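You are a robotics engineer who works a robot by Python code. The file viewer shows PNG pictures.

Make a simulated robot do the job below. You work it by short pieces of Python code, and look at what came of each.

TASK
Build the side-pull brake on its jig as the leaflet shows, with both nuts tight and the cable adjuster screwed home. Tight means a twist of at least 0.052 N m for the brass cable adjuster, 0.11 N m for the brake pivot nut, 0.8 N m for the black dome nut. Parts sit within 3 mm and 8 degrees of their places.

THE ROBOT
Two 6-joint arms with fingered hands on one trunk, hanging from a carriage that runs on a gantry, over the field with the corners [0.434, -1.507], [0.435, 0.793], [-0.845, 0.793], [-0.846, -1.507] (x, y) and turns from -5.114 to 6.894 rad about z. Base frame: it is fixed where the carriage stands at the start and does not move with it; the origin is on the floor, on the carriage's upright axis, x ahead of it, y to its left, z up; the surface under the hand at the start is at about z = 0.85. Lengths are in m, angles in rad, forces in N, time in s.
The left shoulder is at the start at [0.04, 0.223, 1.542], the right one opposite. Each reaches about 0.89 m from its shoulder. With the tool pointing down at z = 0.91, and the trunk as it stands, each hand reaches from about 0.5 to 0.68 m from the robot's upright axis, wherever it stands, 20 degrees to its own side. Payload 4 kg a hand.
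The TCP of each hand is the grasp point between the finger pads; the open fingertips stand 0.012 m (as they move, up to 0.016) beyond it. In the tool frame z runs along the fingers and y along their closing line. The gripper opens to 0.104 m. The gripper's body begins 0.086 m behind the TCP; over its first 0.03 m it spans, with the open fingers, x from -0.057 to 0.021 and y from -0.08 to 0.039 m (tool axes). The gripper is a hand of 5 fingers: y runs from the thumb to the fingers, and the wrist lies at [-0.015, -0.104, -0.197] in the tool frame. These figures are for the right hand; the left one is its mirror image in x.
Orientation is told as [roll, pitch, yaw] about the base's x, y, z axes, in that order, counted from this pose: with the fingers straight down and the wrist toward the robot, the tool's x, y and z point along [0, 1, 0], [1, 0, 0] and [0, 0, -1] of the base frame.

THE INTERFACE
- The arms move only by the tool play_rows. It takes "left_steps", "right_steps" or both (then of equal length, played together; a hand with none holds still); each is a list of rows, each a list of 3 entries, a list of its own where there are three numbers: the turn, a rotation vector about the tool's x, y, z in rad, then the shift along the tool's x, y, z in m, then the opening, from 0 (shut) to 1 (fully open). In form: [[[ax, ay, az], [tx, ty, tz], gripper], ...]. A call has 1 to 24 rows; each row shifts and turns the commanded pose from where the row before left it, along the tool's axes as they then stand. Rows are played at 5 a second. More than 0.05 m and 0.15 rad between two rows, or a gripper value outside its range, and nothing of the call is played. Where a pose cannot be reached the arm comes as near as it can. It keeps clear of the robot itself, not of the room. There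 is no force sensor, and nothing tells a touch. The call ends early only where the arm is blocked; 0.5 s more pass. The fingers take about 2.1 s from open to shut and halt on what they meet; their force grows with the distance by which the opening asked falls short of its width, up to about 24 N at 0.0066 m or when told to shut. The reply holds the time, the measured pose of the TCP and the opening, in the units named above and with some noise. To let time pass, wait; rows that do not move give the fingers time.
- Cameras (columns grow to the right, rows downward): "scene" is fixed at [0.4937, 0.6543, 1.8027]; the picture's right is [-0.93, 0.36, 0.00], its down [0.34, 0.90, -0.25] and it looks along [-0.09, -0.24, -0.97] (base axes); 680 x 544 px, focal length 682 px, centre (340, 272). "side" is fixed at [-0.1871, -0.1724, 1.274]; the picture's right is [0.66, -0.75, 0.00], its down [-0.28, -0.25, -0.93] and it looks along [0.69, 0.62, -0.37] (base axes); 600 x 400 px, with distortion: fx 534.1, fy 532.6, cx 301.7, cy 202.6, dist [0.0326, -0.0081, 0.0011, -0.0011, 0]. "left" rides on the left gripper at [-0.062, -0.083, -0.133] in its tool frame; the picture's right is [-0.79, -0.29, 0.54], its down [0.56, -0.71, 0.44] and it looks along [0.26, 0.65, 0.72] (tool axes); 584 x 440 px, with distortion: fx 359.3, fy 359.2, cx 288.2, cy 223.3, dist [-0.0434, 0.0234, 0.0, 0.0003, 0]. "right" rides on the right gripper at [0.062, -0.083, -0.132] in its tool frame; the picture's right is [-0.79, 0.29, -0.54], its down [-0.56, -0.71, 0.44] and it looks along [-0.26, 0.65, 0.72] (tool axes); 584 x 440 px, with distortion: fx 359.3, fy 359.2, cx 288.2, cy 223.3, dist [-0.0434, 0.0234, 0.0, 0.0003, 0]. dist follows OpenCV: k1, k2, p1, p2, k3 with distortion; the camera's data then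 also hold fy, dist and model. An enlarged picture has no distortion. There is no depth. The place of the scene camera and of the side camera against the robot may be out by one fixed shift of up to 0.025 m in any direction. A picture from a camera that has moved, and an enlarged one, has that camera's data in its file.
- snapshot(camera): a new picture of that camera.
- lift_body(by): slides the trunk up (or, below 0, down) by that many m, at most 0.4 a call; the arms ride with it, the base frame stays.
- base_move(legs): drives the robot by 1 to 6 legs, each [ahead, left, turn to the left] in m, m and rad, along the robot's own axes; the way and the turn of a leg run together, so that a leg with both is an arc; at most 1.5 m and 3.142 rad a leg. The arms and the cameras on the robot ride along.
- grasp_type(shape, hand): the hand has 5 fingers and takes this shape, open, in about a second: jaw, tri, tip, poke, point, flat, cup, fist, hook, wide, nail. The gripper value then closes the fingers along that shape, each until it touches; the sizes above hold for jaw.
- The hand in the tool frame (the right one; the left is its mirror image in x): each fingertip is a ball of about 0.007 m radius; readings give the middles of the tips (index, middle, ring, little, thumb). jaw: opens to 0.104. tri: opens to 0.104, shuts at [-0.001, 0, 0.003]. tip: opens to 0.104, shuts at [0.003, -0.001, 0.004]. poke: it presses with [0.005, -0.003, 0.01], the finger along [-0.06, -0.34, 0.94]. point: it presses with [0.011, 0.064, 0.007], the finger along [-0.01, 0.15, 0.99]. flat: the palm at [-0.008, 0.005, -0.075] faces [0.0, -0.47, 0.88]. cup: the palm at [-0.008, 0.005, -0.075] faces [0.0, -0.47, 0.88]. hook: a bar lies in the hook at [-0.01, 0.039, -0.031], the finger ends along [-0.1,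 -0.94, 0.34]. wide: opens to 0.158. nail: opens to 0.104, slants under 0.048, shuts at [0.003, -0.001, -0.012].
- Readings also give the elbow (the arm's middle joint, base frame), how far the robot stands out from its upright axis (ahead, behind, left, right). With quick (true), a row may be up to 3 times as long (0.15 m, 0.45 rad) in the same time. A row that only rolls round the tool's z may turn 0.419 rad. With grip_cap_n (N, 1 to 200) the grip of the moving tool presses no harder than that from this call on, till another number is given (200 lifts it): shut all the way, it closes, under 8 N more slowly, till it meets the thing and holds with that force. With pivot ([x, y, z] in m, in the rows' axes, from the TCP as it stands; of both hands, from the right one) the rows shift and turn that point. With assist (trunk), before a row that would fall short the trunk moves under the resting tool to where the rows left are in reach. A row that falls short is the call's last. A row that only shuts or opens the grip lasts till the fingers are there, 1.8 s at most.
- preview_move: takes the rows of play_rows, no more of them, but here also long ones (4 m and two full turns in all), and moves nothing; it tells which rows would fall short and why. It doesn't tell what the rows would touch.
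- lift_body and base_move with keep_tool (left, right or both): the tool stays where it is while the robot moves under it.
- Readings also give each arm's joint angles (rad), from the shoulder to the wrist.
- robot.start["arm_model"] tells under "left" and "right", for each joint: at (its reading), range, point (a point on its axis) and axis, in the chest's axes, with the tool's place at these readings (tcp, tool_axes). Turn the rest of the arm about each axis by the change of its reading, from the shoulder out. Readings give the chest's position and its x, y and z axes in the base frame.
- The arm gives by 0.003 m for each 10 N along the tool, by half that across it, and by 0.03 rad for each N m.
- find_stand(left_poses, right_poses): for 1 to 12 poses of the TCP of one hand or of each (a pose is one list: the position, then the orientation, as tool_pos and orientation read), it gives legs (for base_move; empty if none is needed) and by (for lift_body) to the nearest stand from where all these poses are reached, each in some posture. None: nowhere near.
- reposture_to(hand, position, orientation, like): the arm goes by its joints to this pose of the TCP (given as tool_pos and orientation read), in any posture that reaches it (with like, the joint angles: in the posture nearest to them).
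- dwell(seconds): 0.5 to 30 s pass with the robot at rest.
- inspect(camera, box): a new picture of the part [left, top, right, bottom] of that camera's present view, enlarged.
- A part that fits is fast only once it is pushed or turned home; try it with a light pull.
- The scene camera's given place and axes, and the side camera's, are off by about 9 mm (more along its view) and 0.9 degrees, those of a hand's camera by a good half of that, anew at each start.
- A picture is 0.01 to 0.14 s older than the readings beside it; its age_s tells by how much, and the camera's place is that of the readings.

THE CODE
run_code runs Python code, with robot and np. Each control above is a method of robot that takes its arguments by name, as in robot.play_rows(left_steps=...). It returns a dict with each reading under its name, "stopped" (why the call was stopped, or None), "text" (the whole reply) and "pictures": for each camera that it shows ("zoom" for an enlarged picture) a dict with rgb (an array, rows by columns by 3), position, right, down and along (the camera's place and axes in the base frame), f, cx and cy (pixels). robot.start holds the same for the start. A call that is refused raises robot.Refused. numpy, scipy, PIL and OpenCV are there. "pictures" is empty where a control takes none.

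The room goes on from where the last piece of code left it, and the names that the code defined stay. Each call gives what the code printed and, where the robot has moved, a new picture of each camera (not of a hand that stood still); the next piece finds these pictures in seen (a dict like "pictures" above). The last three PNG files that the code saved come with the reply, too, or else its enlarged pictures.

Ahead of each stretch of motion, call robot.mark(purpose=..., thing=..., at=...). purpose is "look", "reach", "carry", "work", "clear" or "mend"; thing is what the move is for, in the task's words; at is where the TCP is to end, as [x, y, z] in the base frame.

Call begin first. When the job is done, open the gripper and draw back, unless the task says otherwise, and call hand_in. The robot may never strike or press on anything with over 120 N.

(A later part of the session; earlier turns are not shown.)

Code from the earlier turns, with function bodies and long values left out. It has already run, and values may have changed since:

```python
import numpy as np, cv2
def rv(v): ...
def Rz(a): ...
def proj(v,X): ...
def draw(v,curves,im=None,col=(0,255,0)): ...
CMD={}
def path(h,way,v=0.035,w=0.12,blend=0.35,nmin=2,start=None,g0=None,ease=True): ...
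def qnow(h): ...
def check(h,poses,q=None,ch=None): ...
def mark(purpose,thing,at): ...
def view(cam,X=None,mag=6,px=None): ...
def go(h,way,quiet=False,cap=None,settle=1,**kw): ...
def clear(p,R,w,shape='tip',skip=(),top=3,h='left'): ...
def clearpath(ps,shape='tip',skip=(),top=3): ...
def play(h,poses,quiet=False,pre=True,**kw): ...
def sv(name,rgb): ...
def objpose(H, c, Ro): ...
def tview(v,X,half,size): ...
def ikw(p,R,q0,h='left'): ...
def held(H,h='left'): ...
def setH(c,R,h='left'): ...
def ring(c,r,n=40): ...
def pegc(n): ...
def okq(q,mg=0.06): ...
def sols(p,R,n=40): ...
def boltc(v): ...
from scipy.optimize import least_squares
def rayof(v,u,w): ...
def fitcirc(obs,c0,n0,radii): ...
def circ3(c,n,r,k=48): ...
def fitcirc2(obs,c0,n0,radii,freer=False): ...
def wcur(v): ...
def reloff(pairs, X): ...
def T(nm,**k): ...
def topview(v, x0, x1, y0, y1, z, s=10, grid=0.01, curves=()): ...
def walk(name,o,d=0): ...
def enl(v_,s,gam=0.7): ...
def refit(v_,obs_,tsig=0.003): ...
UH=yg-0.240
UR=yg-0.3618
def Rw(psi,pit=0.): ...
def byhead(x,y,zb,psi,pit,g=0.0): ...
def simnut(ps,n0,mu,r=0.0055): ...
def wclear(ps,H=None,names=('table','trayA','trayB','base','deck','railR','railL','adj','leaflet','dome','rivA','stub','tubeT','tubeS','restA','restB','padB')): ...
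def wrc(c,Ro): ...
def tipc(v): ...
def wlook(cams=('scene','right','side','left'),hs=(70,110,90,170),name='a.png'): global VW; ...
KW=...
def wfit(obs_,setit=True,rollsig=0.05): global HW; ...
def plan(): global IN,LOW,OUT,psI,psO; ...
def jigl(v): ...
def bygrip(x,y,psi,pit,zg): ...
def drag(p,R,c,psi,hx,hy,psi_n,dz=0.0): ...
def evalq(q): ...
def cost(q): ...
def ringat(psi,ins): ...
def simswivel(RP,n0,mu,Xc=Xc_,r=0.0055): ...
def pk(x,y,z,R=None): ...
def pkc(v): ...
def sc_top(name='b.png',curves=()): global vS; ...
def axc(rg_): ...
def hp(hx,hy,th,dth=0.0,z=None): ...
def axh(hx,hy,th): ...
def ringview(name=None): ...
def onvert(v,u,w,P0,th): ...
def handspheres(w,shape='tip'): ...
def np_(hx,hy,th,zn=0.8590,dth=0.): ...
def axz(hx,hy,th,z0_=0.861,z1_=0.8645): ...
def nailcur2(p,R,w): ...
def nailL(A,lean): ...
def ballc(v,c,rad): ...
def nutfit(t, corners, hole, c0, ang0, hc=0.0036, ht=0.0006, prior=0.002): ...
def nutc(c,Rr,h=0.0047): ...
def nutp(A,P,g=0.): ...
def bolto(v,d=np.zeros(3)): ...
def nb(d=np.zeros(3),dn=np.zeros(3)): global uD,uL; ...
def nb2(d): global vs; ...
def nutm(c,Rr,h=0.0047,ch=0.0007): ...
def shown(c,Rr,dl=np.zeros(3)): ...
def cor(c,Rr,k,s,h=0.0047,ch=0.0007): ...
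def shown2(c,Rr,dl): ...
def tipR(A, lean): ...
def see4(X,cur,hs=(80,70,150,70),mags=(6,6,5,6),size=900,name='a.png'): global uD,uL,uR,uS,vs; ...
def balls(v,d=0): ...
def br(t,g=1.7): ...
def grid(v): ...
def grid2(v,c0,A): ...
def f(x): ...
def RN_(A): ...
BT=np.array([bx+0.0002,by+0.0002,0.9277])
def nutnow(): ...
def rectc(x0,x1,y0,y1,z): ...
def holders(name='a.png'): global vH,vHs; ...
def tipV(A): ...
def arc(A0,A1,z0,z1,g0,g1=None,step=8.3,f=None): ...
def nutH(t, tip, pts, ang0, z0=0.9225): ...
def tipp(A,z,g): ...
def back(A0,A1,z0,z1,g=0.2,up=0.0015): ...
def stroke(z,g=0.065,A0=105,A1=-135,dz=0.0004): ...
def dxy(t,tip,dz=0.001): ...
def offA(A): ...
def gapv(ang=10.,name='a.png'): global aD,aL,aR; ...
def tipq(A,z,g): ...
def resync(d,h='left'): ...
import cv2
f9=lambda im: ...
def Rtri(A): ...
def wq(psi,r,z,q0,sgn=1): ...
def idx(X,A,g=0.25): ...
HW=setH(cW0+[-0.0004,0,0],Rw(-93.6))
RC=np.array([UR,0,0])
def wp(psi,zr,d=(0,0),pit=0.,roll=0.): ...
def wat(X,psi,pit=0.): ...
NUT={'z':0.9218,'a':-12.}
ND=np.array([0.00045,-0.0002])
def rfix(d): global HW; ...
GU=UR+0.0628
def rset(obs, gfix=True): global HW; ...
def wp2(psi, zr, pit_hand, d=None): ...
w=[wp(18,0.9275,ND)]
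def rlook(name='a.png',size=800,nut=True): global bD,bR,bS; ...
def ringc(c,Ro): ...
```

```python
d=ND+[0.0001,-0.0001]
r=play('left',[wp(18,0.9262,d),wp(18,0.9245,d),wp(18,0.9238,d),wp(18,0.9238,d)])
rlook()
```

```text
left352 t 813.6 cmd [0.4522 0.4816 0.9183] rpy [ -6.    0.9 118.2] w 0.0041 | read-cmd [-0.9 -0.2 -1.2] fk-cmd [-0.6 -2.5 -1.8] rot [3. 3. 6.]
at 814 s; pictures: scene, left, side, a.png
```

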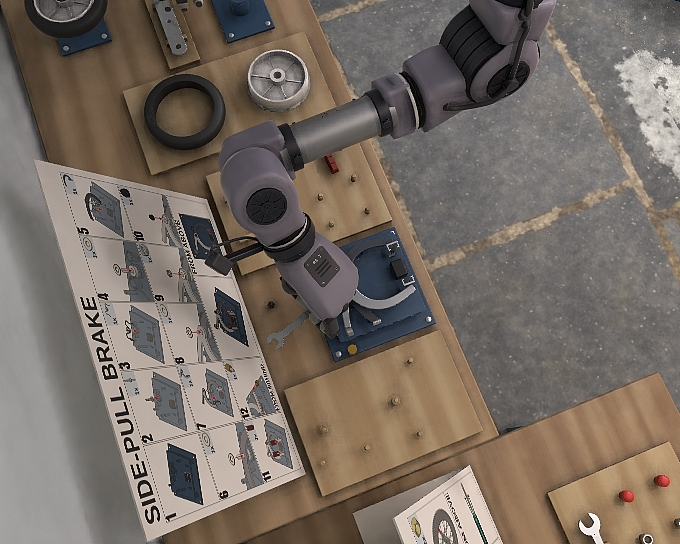

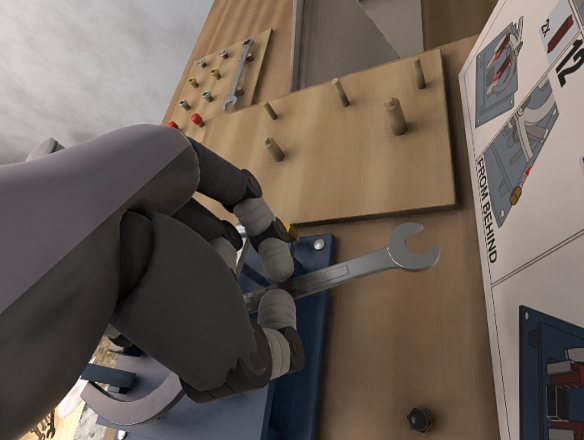

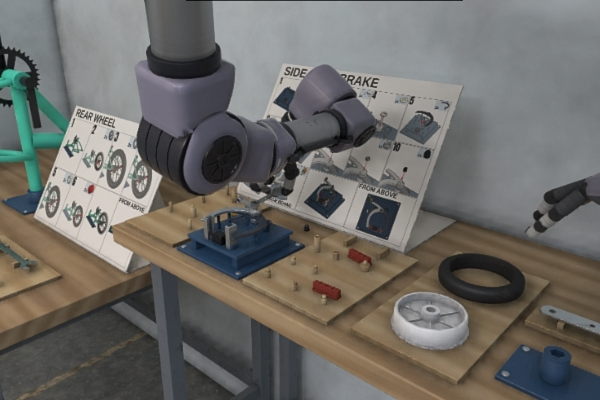

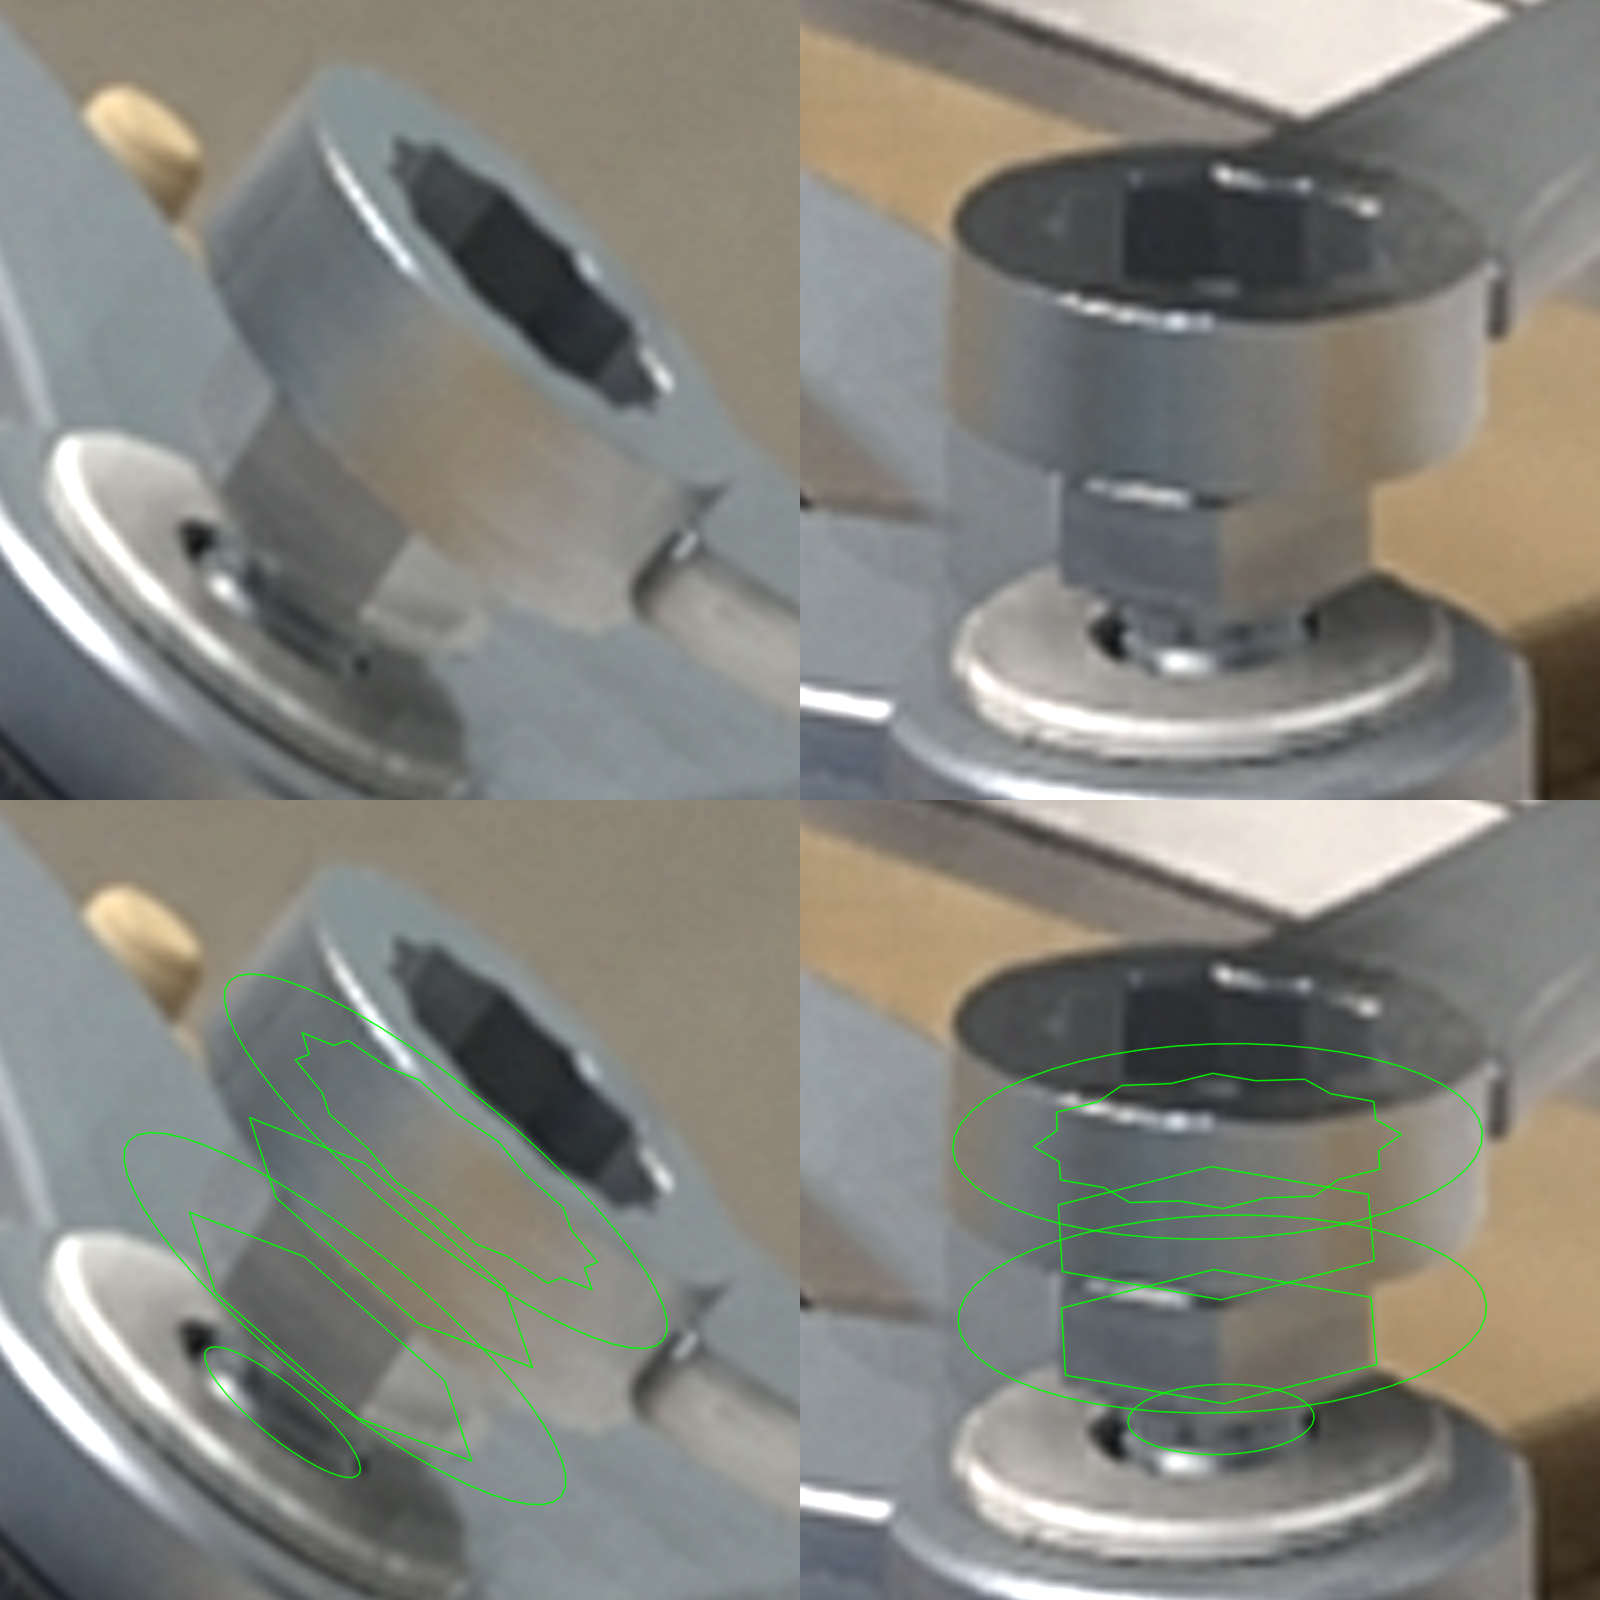

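```python
rset([(bR,531,275),(bD,420,232)])
ps=[wp(18,0.9274,ND),wp(18,0.9273,ND)]+[wp(a,z,ND) for a,z in zip(np.linspace(15,-12,10),np.linspace(0.9272,0.9262,10))]+[wp(-12,0.926,ND)]
print(check('left',ps) is not None)
r=play('left',ps+[ps[-1]])
rlook()
```

```text
res [-3.7  2.6  0.1 -4.6] dpitch,dyaw [ 3.3 -0.2] slide 0.55 ring [0.396  0.4627 0.9274] rel nut [0.0005 0.0003] pitch 3.3 psi 17.8
True
left353 t 816.5 cmd [0.4539 0.4508 0.9203] rpy [-9.5  1.8 88.1] w 0.0039 | read-cmd [-0.2  0.6 -1.1] fk-cmd [-0.1 -2.3 -0.2] rot [-2. -2.  1.]
at 817 s; pictures: scene, left, side, a.png
```

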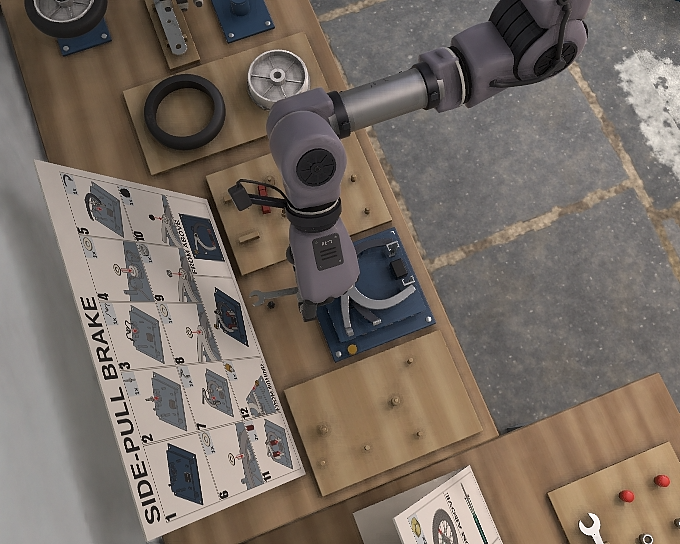

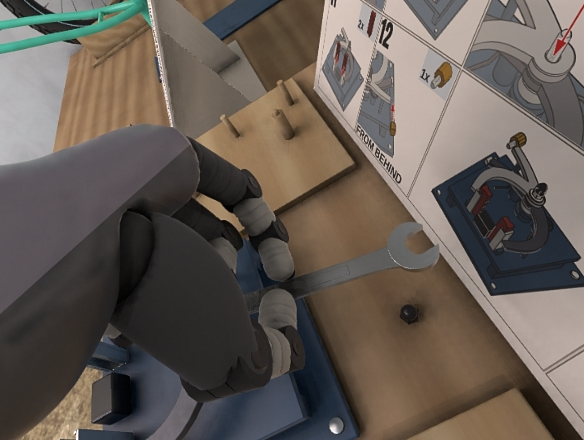

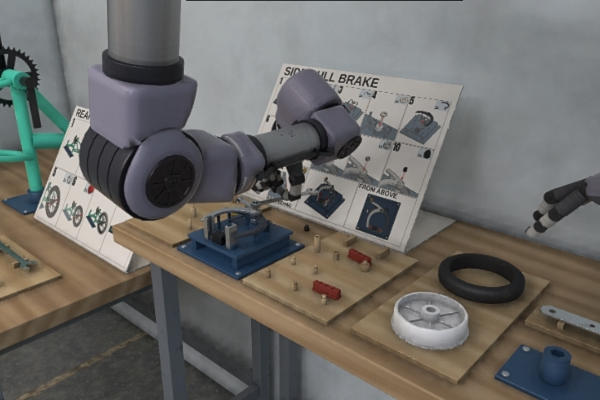

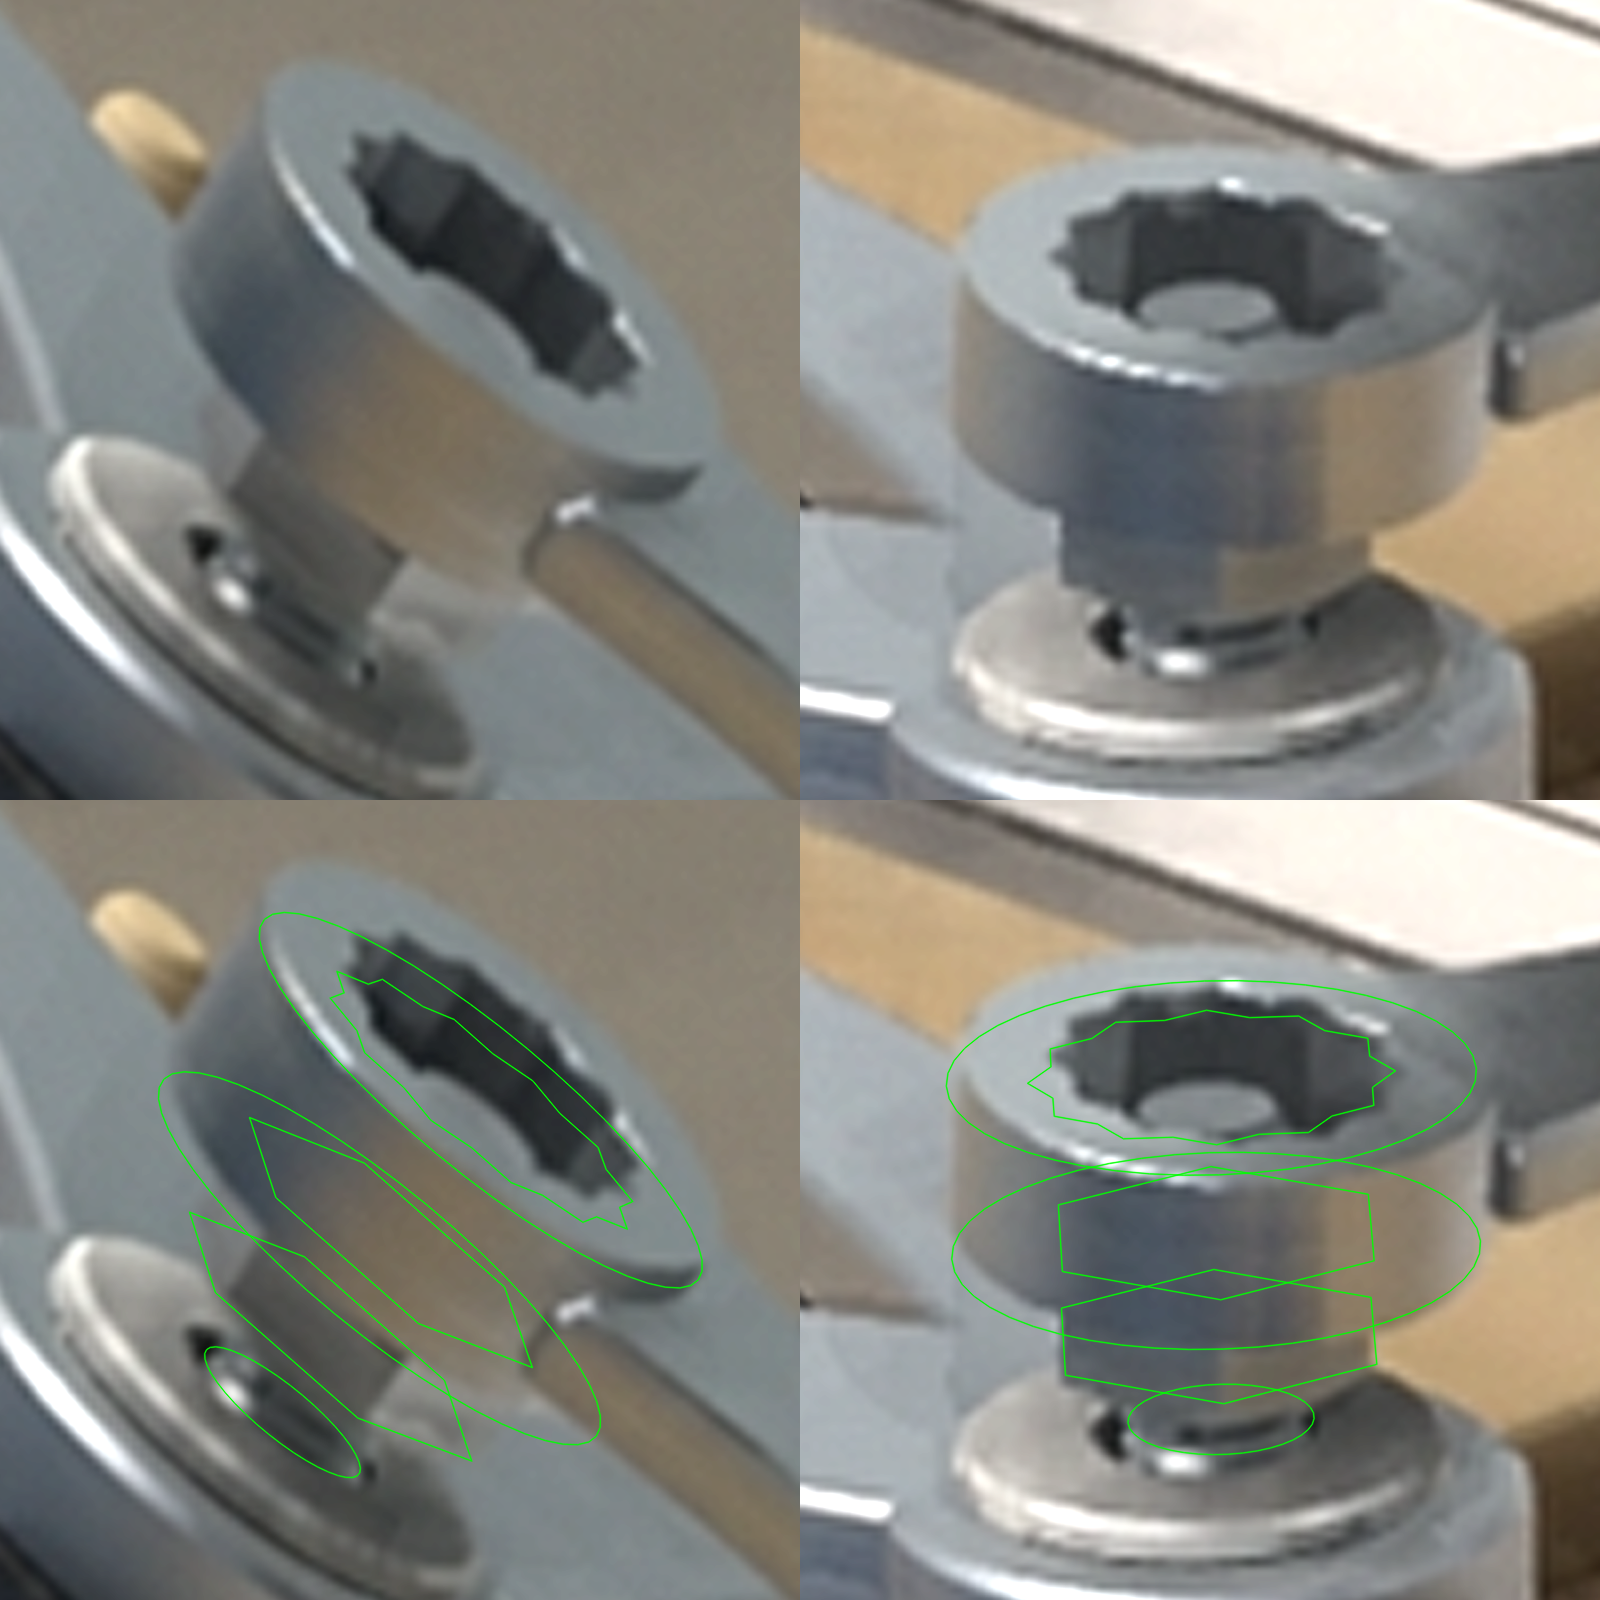

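```python
d=ND+[0.0005,0.0006]
r=play('left',[wp(-12,0.9259,ND+[0.0003,0.0004]),wp(-12,0.9256,d),wp(-12,0.9251,d),wp(-12,0.9247,d),wp(-12,0.9247,d)])
rlook()
```

```text
left354 t 817.6 cmd [0.4544 0.4514 0.919 ] rpy [-9.5  1.8 88.1] w 0.0045 | read-cmd [-0.7 -0.6 -1.5] fk-cmd [-0.9 -2.4 -0.3] rot [-2. -2.  2.]
at 818 s; pictures: scene, side, a.png
```

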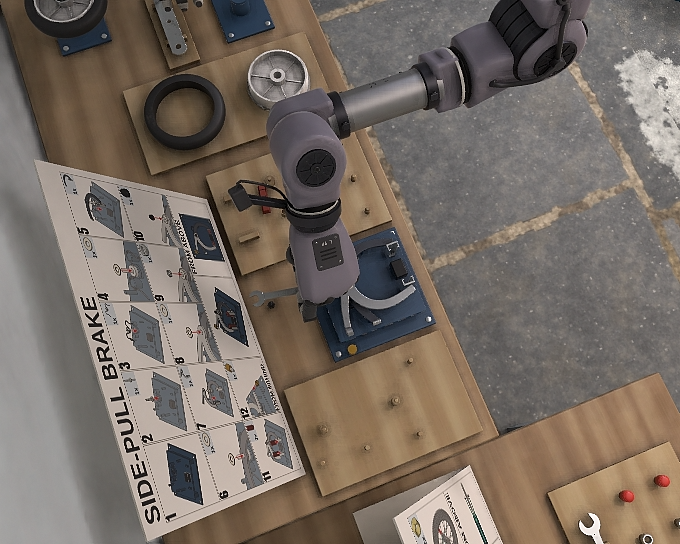

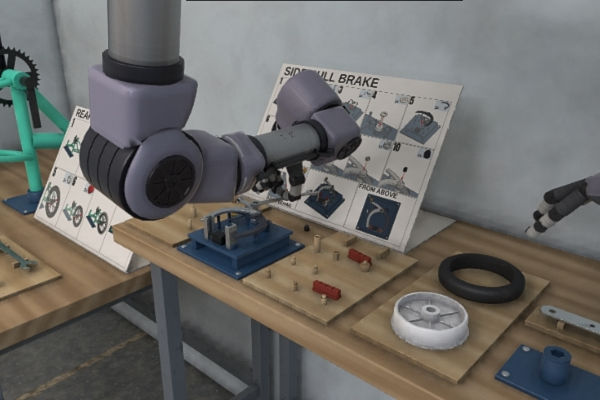

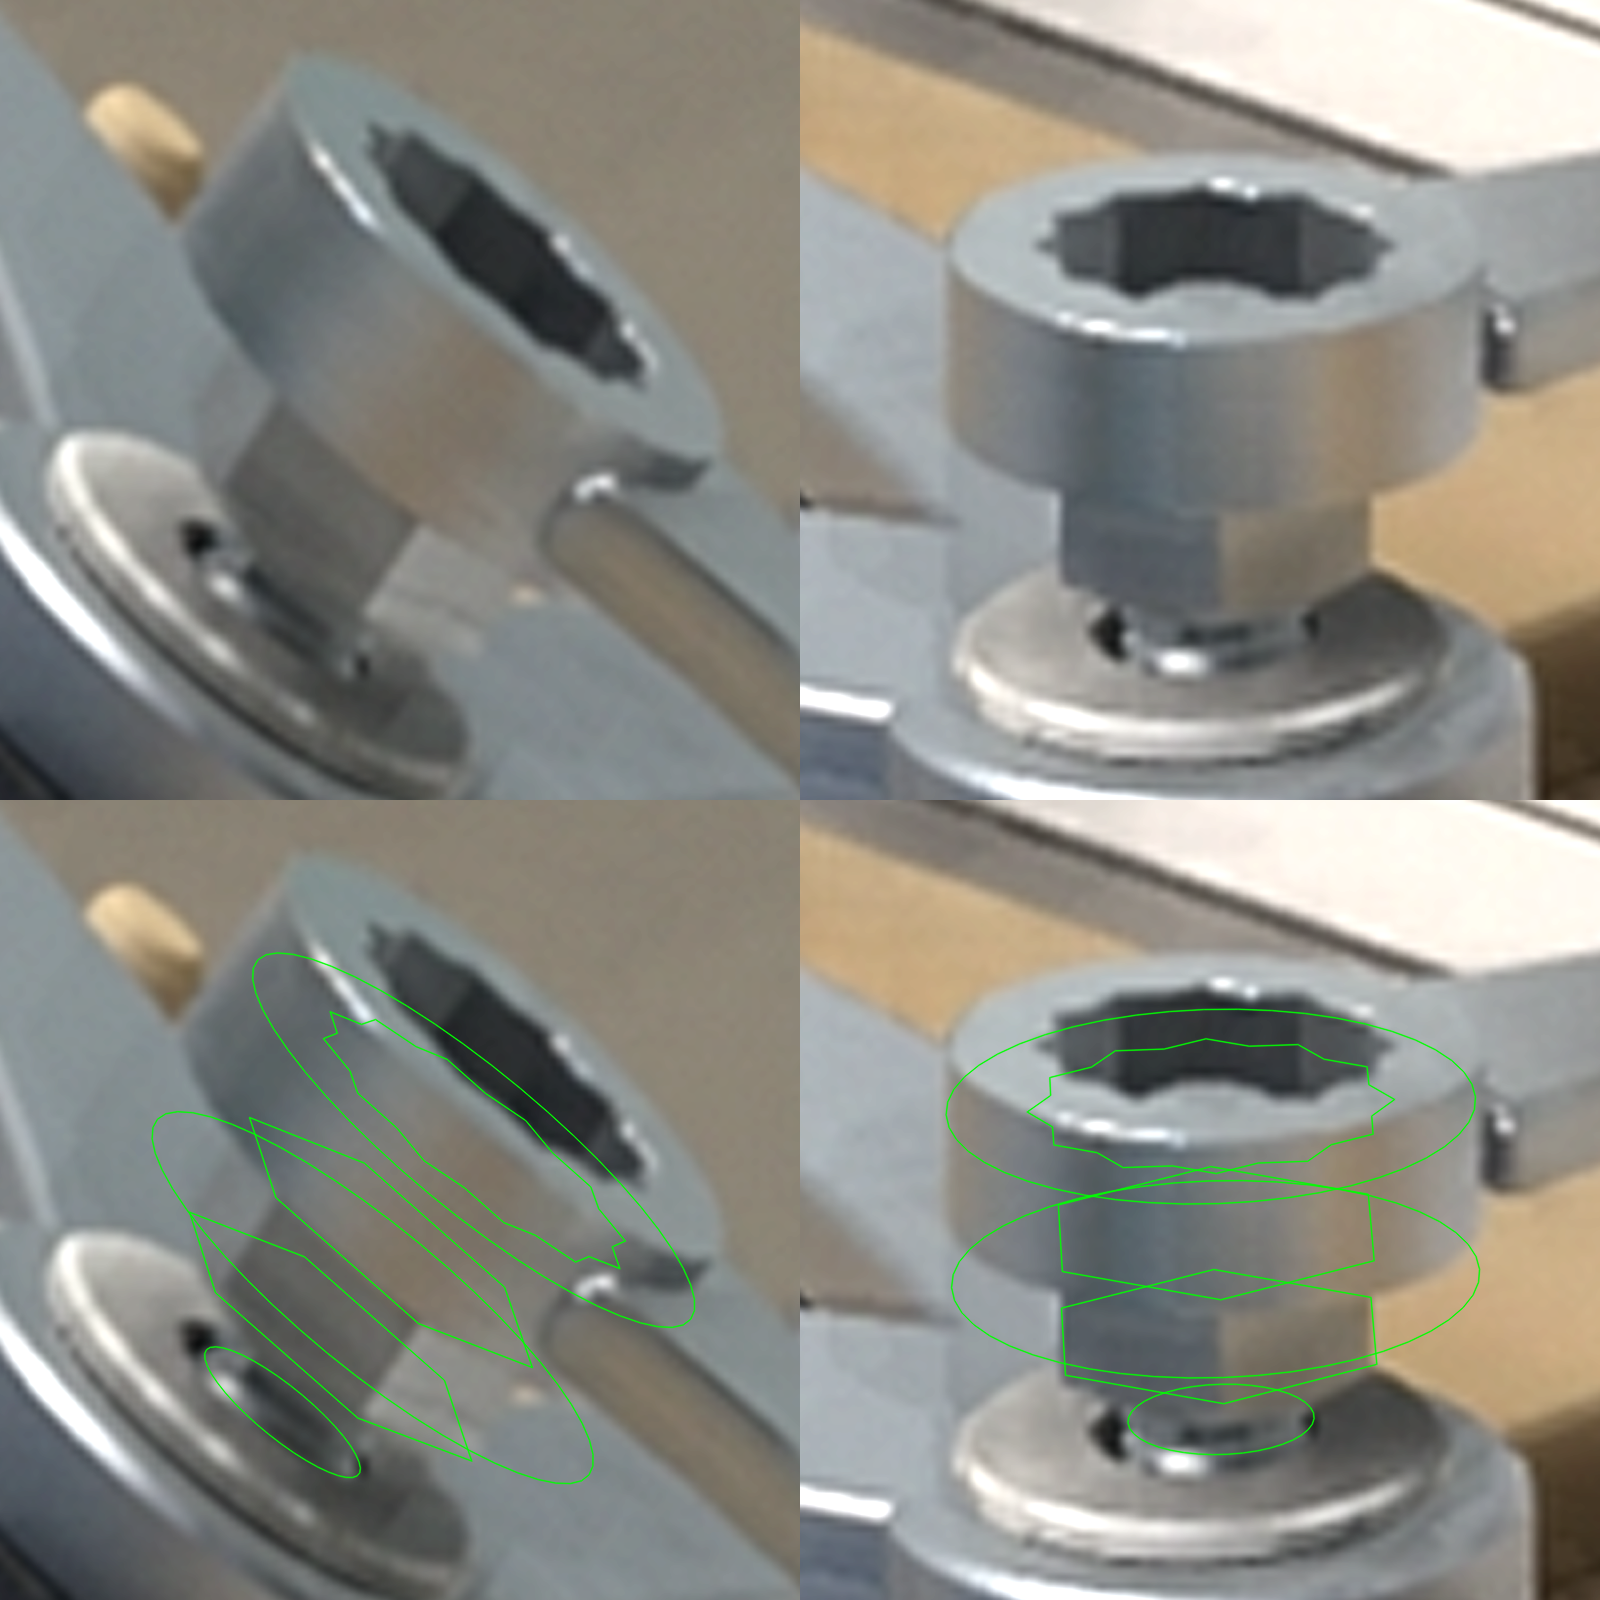

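```python
rset([(bR,505,255),(bD,414,245)])
c,Ro=held(HW); Xh=c+Ro@[UH,0,0]
vh=view('left',Xh,6)
def plane_view(v,c,Ro,u0,u1,v0,v1,z,s=30):
    U,V=np.meshgrid(np.arange(u0,u1,1/s),np.arange(v1,v0,-1/s))
    P=c+np.stack([U.ravel()*1e-3,V.ravel()*1e-3,np.full(U.size,z)],1)@Ro.T
    px=np.array([proj(v,x) for x in P[:1]])
    d=P-v['position']; zc=d@v['along']; uu=v['cx']+v['f']*(d@v['right'])/zc; ww=v['cy']+v['f']*(d@v['down'])/zc
    im=cv2.remap(v['rgb'],uu.reshape(U.shape).astype(np.float32),ww.reshape(U.shape).astype(np.float32),cv2.INTER_CUBIC)
    for a in range(int(np.ceil(u0/5))*5,int(u1)+1,5):
        x=int((a-u0)*s); cv2.line(im,(x,0),(x,12),(255,255,0),1); cv2.putText(im,str(a),(x+2,26),0,0.5,(255,255,0),1)
    for a in range(int(np.ceil(v0/5))*5,int(v1)+1,5):
        y=int((v1-a)*s); cv2.line(im,(0,y),(12,y),(255,255,0),1); cv2.putText(im,str(a),(14,y+5),0,0.5,(255,255,0),1)
    return im
vs_=view('scene',Xh,6)
sv('a.png',np.hstack([plane_view(vh,c,Ro,60,90,-15,15,0.00225),plane_view(vs_,c,Ro,60,90,-15,15,0.00225)]))
JC=np.array([UH+0.002,0.0005,0])
def op(psi,z,back=0.,pit=6.,d=None,side=0.):
    d=ND if d is None else d
    Ro=Rw(psi,pit); f=np.radians(psi+15); e=np.array([np.cos(f),np.sin(f),0]); n=np.array([-e[1],e[0],0])
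    X=np.array([BT[0]+d[0],BT[1]+d[1],z])-back*e+side*n
    p,R=objpose(HW,X-Ro@JC,Ro); return (p,R,0.0)
q=qnow('left')
for psi in (-12,10,25,35,45,55):
    p,R,g=op(psi,0.9205); q=ikw(p,R,q); print(psi,p.round(3),np.round(q,2),okq(q),clear(p,R,0.005,'nail',skip=('wrench','ring'),top=2))
q=qnow('left')
for psi in range(-25,-250,-15):
    p,R,g=op(psi,0.9205); q=ikw(p,R,q); print(psi,p.round(3),np.round(q,2),okq(q),clear(p,R,0.005,'nail',skip=('wrench','ring'),top=2))
```

```text
res [-5.2  3.7  0.2 -6.4] dpitch,dyaw [2.5 1.1] slide -0.71 ring [0.395  0.462  0.9275] rel nut [-0.0005 -0.0004] pitch 2.5 psi -10.9
-12 [0.333 0.476 0.921] [-0.49  0.37  1.97 -0.31 -1.43  1.76] True [(10.7, 'thumb', 'hD'), (11.8, 'index', 'hL')]
10 [0.333 0.452 0.921] [-0.35  0.21  1.91 -0.42 -1.7   1.95] True [(8.5, 'thumb', 'hD'), (11.1, 'index', 'hL')]
25 [0.338 0.436 0.921] [-0.24  0.14  1.84 -0.44 -1.87  2.12] True [(11.7, 'index', 'hD'), (15.3, 'thumb', 'hD')]
35 [0.343 0.426 0.921] [-0.17  0.12  1.79 -0.43 -1.97  2.26] False [(9.6, 'index', 'hD'), (16.2, 'thumb', 'dk4')]
45 [0.35  0.418 0.921] [-0.1   0.11  1.74 -0.38 -2.01  2.41] False [(10.6, 'index', 'hD'), (17.6, 'thumb', 'dk4')]
55 [0.359 0.411 0.921] [-0.03  0.11  1.68 -0.3  -2.01  2.57] False [(15.1, 'index', 'hD'), (17.6, 'index', 'dk4')]
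-25 [0.338 0.49  0.921] [-0.57  0.49  1.97 -0.23 -1.26  1.67] True [(8.4, 'thumb', 'hL'), (11.2, 'index', 'lt5')]
-40 [0.347 0.503 0.921] [-0.65  0.64  1.95 -0.13 -1.04  1.57] True [(9.8, 'index', 'lt4'), (10.1, 'index', 'lt5')]
-55 [0.359 0.515 0.921] [-0.7   0.78  1.91 -0.04 -0.81  1.44] True [(8.4, 'thumb', 'lt5'), (8.5, 'thumb', 'lt4')]
-70 [0.374 0.522 0.921] [-0.7   0.88  1.85  0.12 -0.61  1.2 ] True [(11.1, 'thumb', 'lt4'), (11.3, 'thumb', 'lt3')]
-85 [0.39  0.526 0.921] [-0.66  0.95  1.81  0.43 -0.48  0.78] True [(9.4, 'index', 'eye'), (12.7, 'index', 'lev')]
-100 [0.407 0.525 0.921] [-0.57  1.    1.77  0.89 -0.48  0.19] True [(8.6, 'index', 'eye'), (10.6, 'index', 'lev')]
-115 [0.423 0.52  0.921] [-0.42  1.    1.69  1.29 -0.63 -0.37] True [(6.9, 'thumb', 'eye'), (10.1, 'thumb', 'lev')]
-130 [0.436 0.511 0.921] [-0.25  0.94  1.59  1.45 -0.88 -0.75] True [(9.0, 'thumb', 'eye'), (11.6, 'thumb', 'lev')]
-145 [0.448 0.498 0.921] [-0.09  0.86  1.48  1.46 -1.14 -1.03] True [(13.4, 'thumb', 'eye'), (16.9, 'thumb', 'lev')]
-160 [0.455 0.484 0.921] [ 0.05  0.77  1.39  1.4  -1.38 -1.26] True [(22.3, 'thumb', 'eye'), (24.8, 'thumb', 'lev')]
-175 [0.459 0.468 0.921] [ 0.17  0.68  1.33  1.31 -1.59 -1.46] True [(35.0, 'thumb', 'eye'), (36.2, 'thumb', 'lev')]
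-190 [0.458 0.451 0.921] [ 0.24  0.6   1.29  1.19 -1.77 -1.66] True [(45.8, 'index', 'hub'), (47.2, 'thumb', 'lev')]
-205 [0.453 0.435 0.921] [ 0.29  0.52  1.29  1.06 -1.93 -1.86] True [(44.7, 'index', 'bigR'), (45.7, 'index', 'deck')]
-220 [0.444 0.421 0.921] [ 0.3   0.44  1.32  0.91 -2.01 -2.06] False [(41.0, 'index', 'bigR'), (43.6, 'index', 'deck')]
-235 [0.431 0.41  0.921] [ 0.28  0.37  1.37  0.73 -2.01 -2.29] False [(38.4, 'index', 'bigR'), (42.0, 'index', 'dk2')]
at 818 s; pictures: a.png
```

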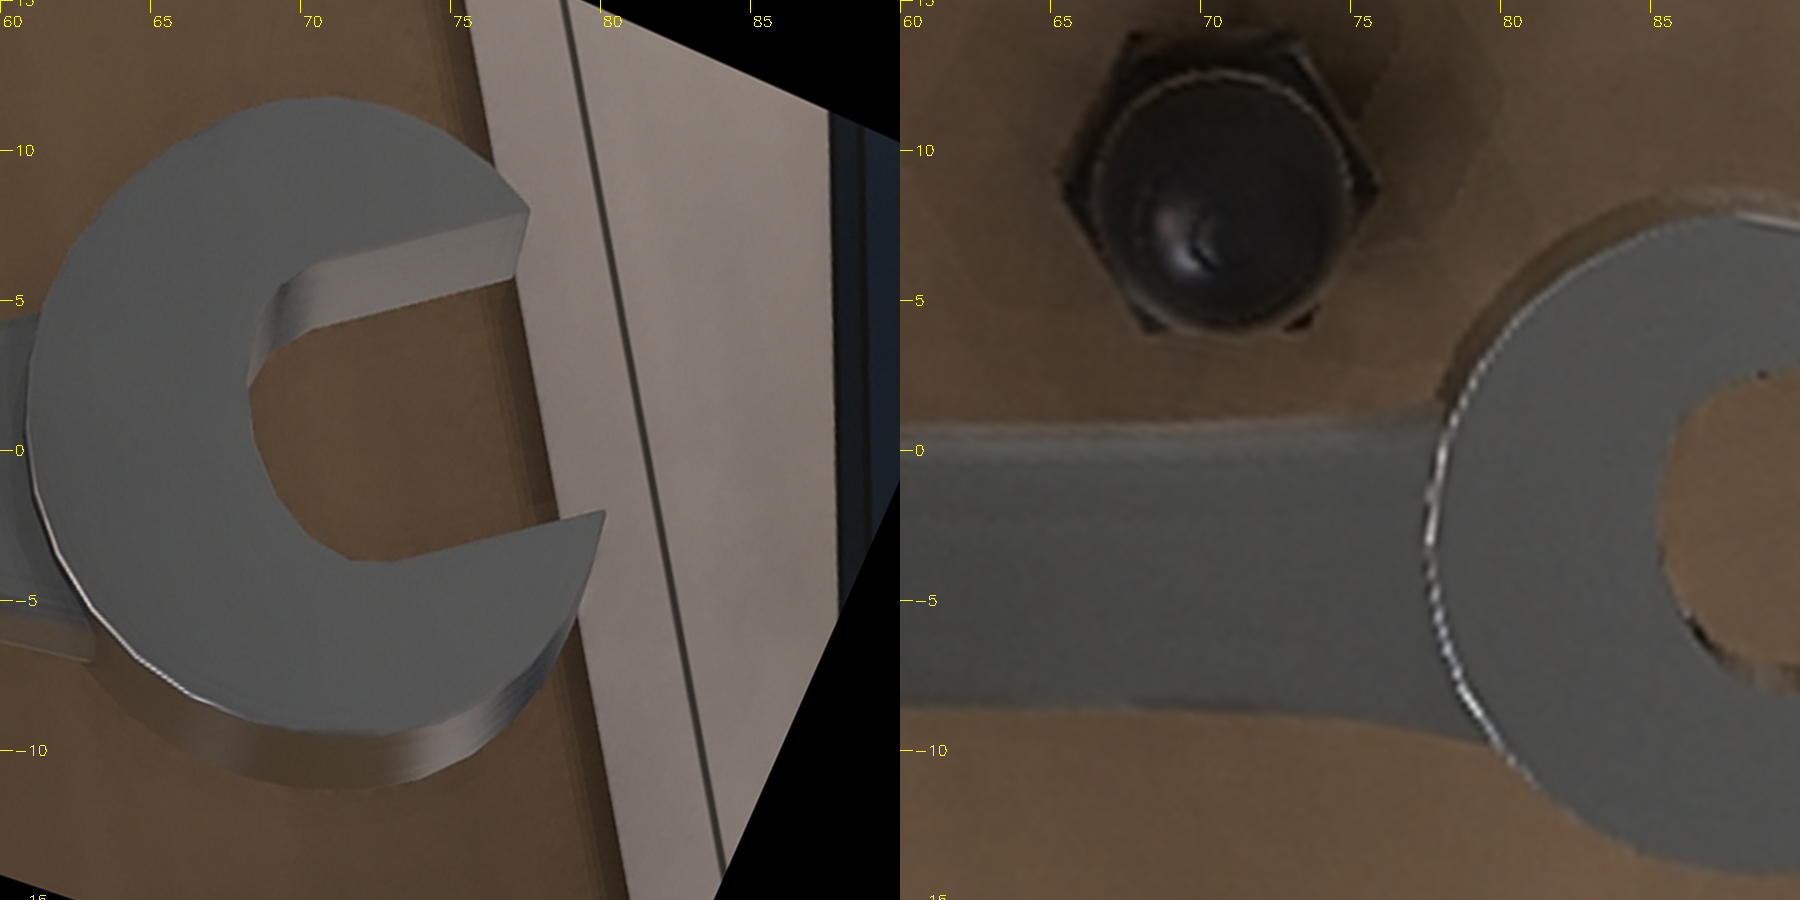

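```python
def plane_view(v,c,Ro,u0,u1,v0,v1,z,s=30):
    us=np.linspace(u0,u1,7); ws=np.linspace(v1,v0,7)
    src=np.array([[ (a-u0)*s,(v1-b)*s] for a in us for b in ws],np.float32)
    dst=np.array([proj(v,c+Ro@[a*1e-3,b*1e-3,z]) for a in us for b in ws],np.float32)
    Hm,_=cv2.findHomography(src,dst)
    im=cv2.warpPerspective(v['rgb'],Hm,(int((u1-u0)*s),int((v1-v0)*s)),flags=cv2.INTER_CUBIC|cv2.WARP_INVERSE_MAP)
    for a in range(int(np.ceil(u0/5))*5,int(u1)+1,5):
        x=int((a-u0)*s); cv2.line(im,(x,0),(x,12),(255,255,0),1); cv2.putText(im,str(a),(x+2,26),0,0.5,(255,255,0),1)
    for a in range(int(np.ceil(v0/5))*5,int(v1)+1,5):
        y=int((v1-a)*s); cv2.line(im,(0,y),(12,y),(255,255,0),1); cv2.putText(im,str(a),(14,y+5),0,0.5,(255,255,0),1)
    return im
sv('b.png',np.hstack([plane_view(vh,c,Ro,60,90,-15,15,0.00225),plane_view(vs_,c,Ro,60,90,-15,15,0.00225)]))
p,R=CMD['left']
w=[(p+[0,0,0.004],R,0.),(p+[0,0,0.013],R,0.),op(-18,0.941,back=-0.06,pit=2),op(-24,0.939,back=0.010,pit=5),op(-25.5,0.932,back=0.016),op(-25.5,0.926,back=0.016)]
ps=path('left',w,v=0.02,w=0.08)
print(len(ps),clearpath(ps,'nail',skip=('wrench','ring'),top=3),wclear(ps[3:],names=('leaflet','hD','hL','hub','bolt','eye','lt1','lt2','lt3','lt4','lt5')))
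```

```text
11 [(9.8, 'thumb', 'hL', 10), (11.8, 'index', 'hL', 10), (13.0, 'thumb', 'bolt', 4)] [(6.7, 'bolt', 7), (7.2, 'lt1', 7), (7.9, 'hub', 7), (9.2, 'hL', 7), (11.2, 'lt2', 7), (17.6, 'lt5', 7)]
at 818 s; pictures: b.png
```

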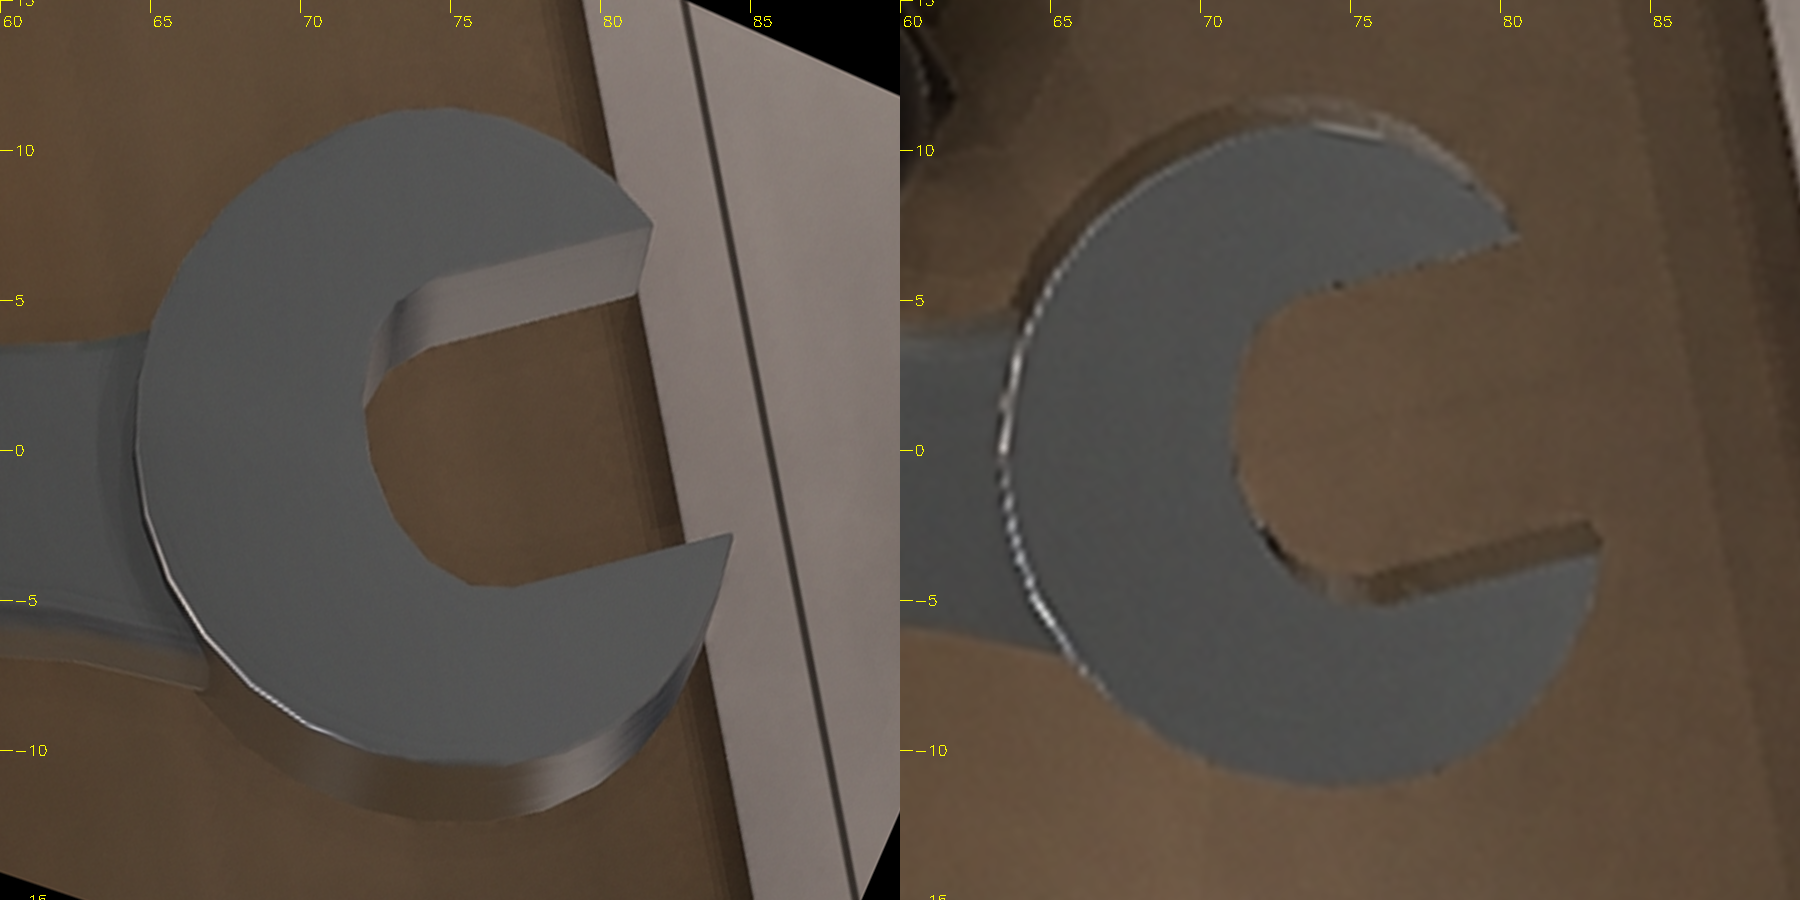

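```python
KW['tp']=np.array([0.0806,0.0072,0.00225]); KW['tm']=np.array([0.0834,-0.0031,0.00225]); JC=np.array([0.0774,0.0008,0])
KW['tpb']=KW['tp']*[1,1,-1]; KW['tmb']=KW['tm']*[1,1,-1]
t_=np.radians(np.linspace(49.5,340.5,30)); JO=np.r_[np.c_[74.4+11*np.cos(t_)*1,11*np.sin(t_)*1]]
JO=np.array([[80.6,7.2],[78,9.7],[74.4,10.9],[70.5,10.2],[66.6,7.8],[64,3.7],[63.4,0],[64.5,-4.7],[67,-8.3],[70.5,-10.4],[74.4,-11.1],[78,-10.5],[81,-8.3],[82.8,-5.5],[83.4,-3.1],[76,-5.1],[73.6,-4.6],[71.9,-2.9],[71.1,-0.5],[71.2,2.2],[72.1,4.2],[73.5,5.3],[80.6,7.2]])*1e-3
def jawc(c,Ro): return [c+np.c_[JO,np.full(len(JO),z)]@Ro.T for z in (0.00225,-0.00225)]
def jlook(name='a.png',size=600):
    global jR,jD,jL
    Nc=np.array([BT[0]+ND[0],BT[1]+ND[1],NUT['z']])
    c,Ro=held(HW); X=(c+Ro@[UH,0,0]+Nc)/2
    jR,jD,jL=[tview(view(cm,X,m),X,h_,size) for cm,m,h_ in (('right',6,95),('side',6,80),('left',5,230))]
    cur=lambda v:jawc(c,Ro)+[ring(BT+[ND[0],ND[1],0],0.0021)]+nutm(Nc,Rz(np.radians(NUT['a'])),ch=0.00055)[:2]
    sv(name,np.vstack([np.hstack([draw(br(t,1.4),[]) for t in (jR,jD,jL)]),np.hstack([draw(br(t,1.4),cur(t)) for t in (jR,jD,jL)])]))
NUT['a']=-11.
p,R=CMD['left']
w=[(p+[0,0,0.004],R,0.),(p+[0,0,0.013],R,0.),op(-18,0.941,back=-0.06,pit=2),op(-24,0.939,back=0.010,pit=5),op(-26,0.932,back=0.015),op(-26,0.9255,back=0.015)]
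mark('reach','pivot nut',w[-1][0])
r=go('left',w,v=0.018,w=0.08,settle=1)
jlook()
```

```text
left355 t 820.5 cmd [0.3229 0.4935 0.9264] rpy [-6.1  1.3 73.2] w 0.0045 | read-cmd [-1.4 -1.  -0.5] fk-cmd [-0.9 -2.4  0.1] rot [-4. -3.  3.]
at 820 s; pictures: scene, left, side, a.png
```

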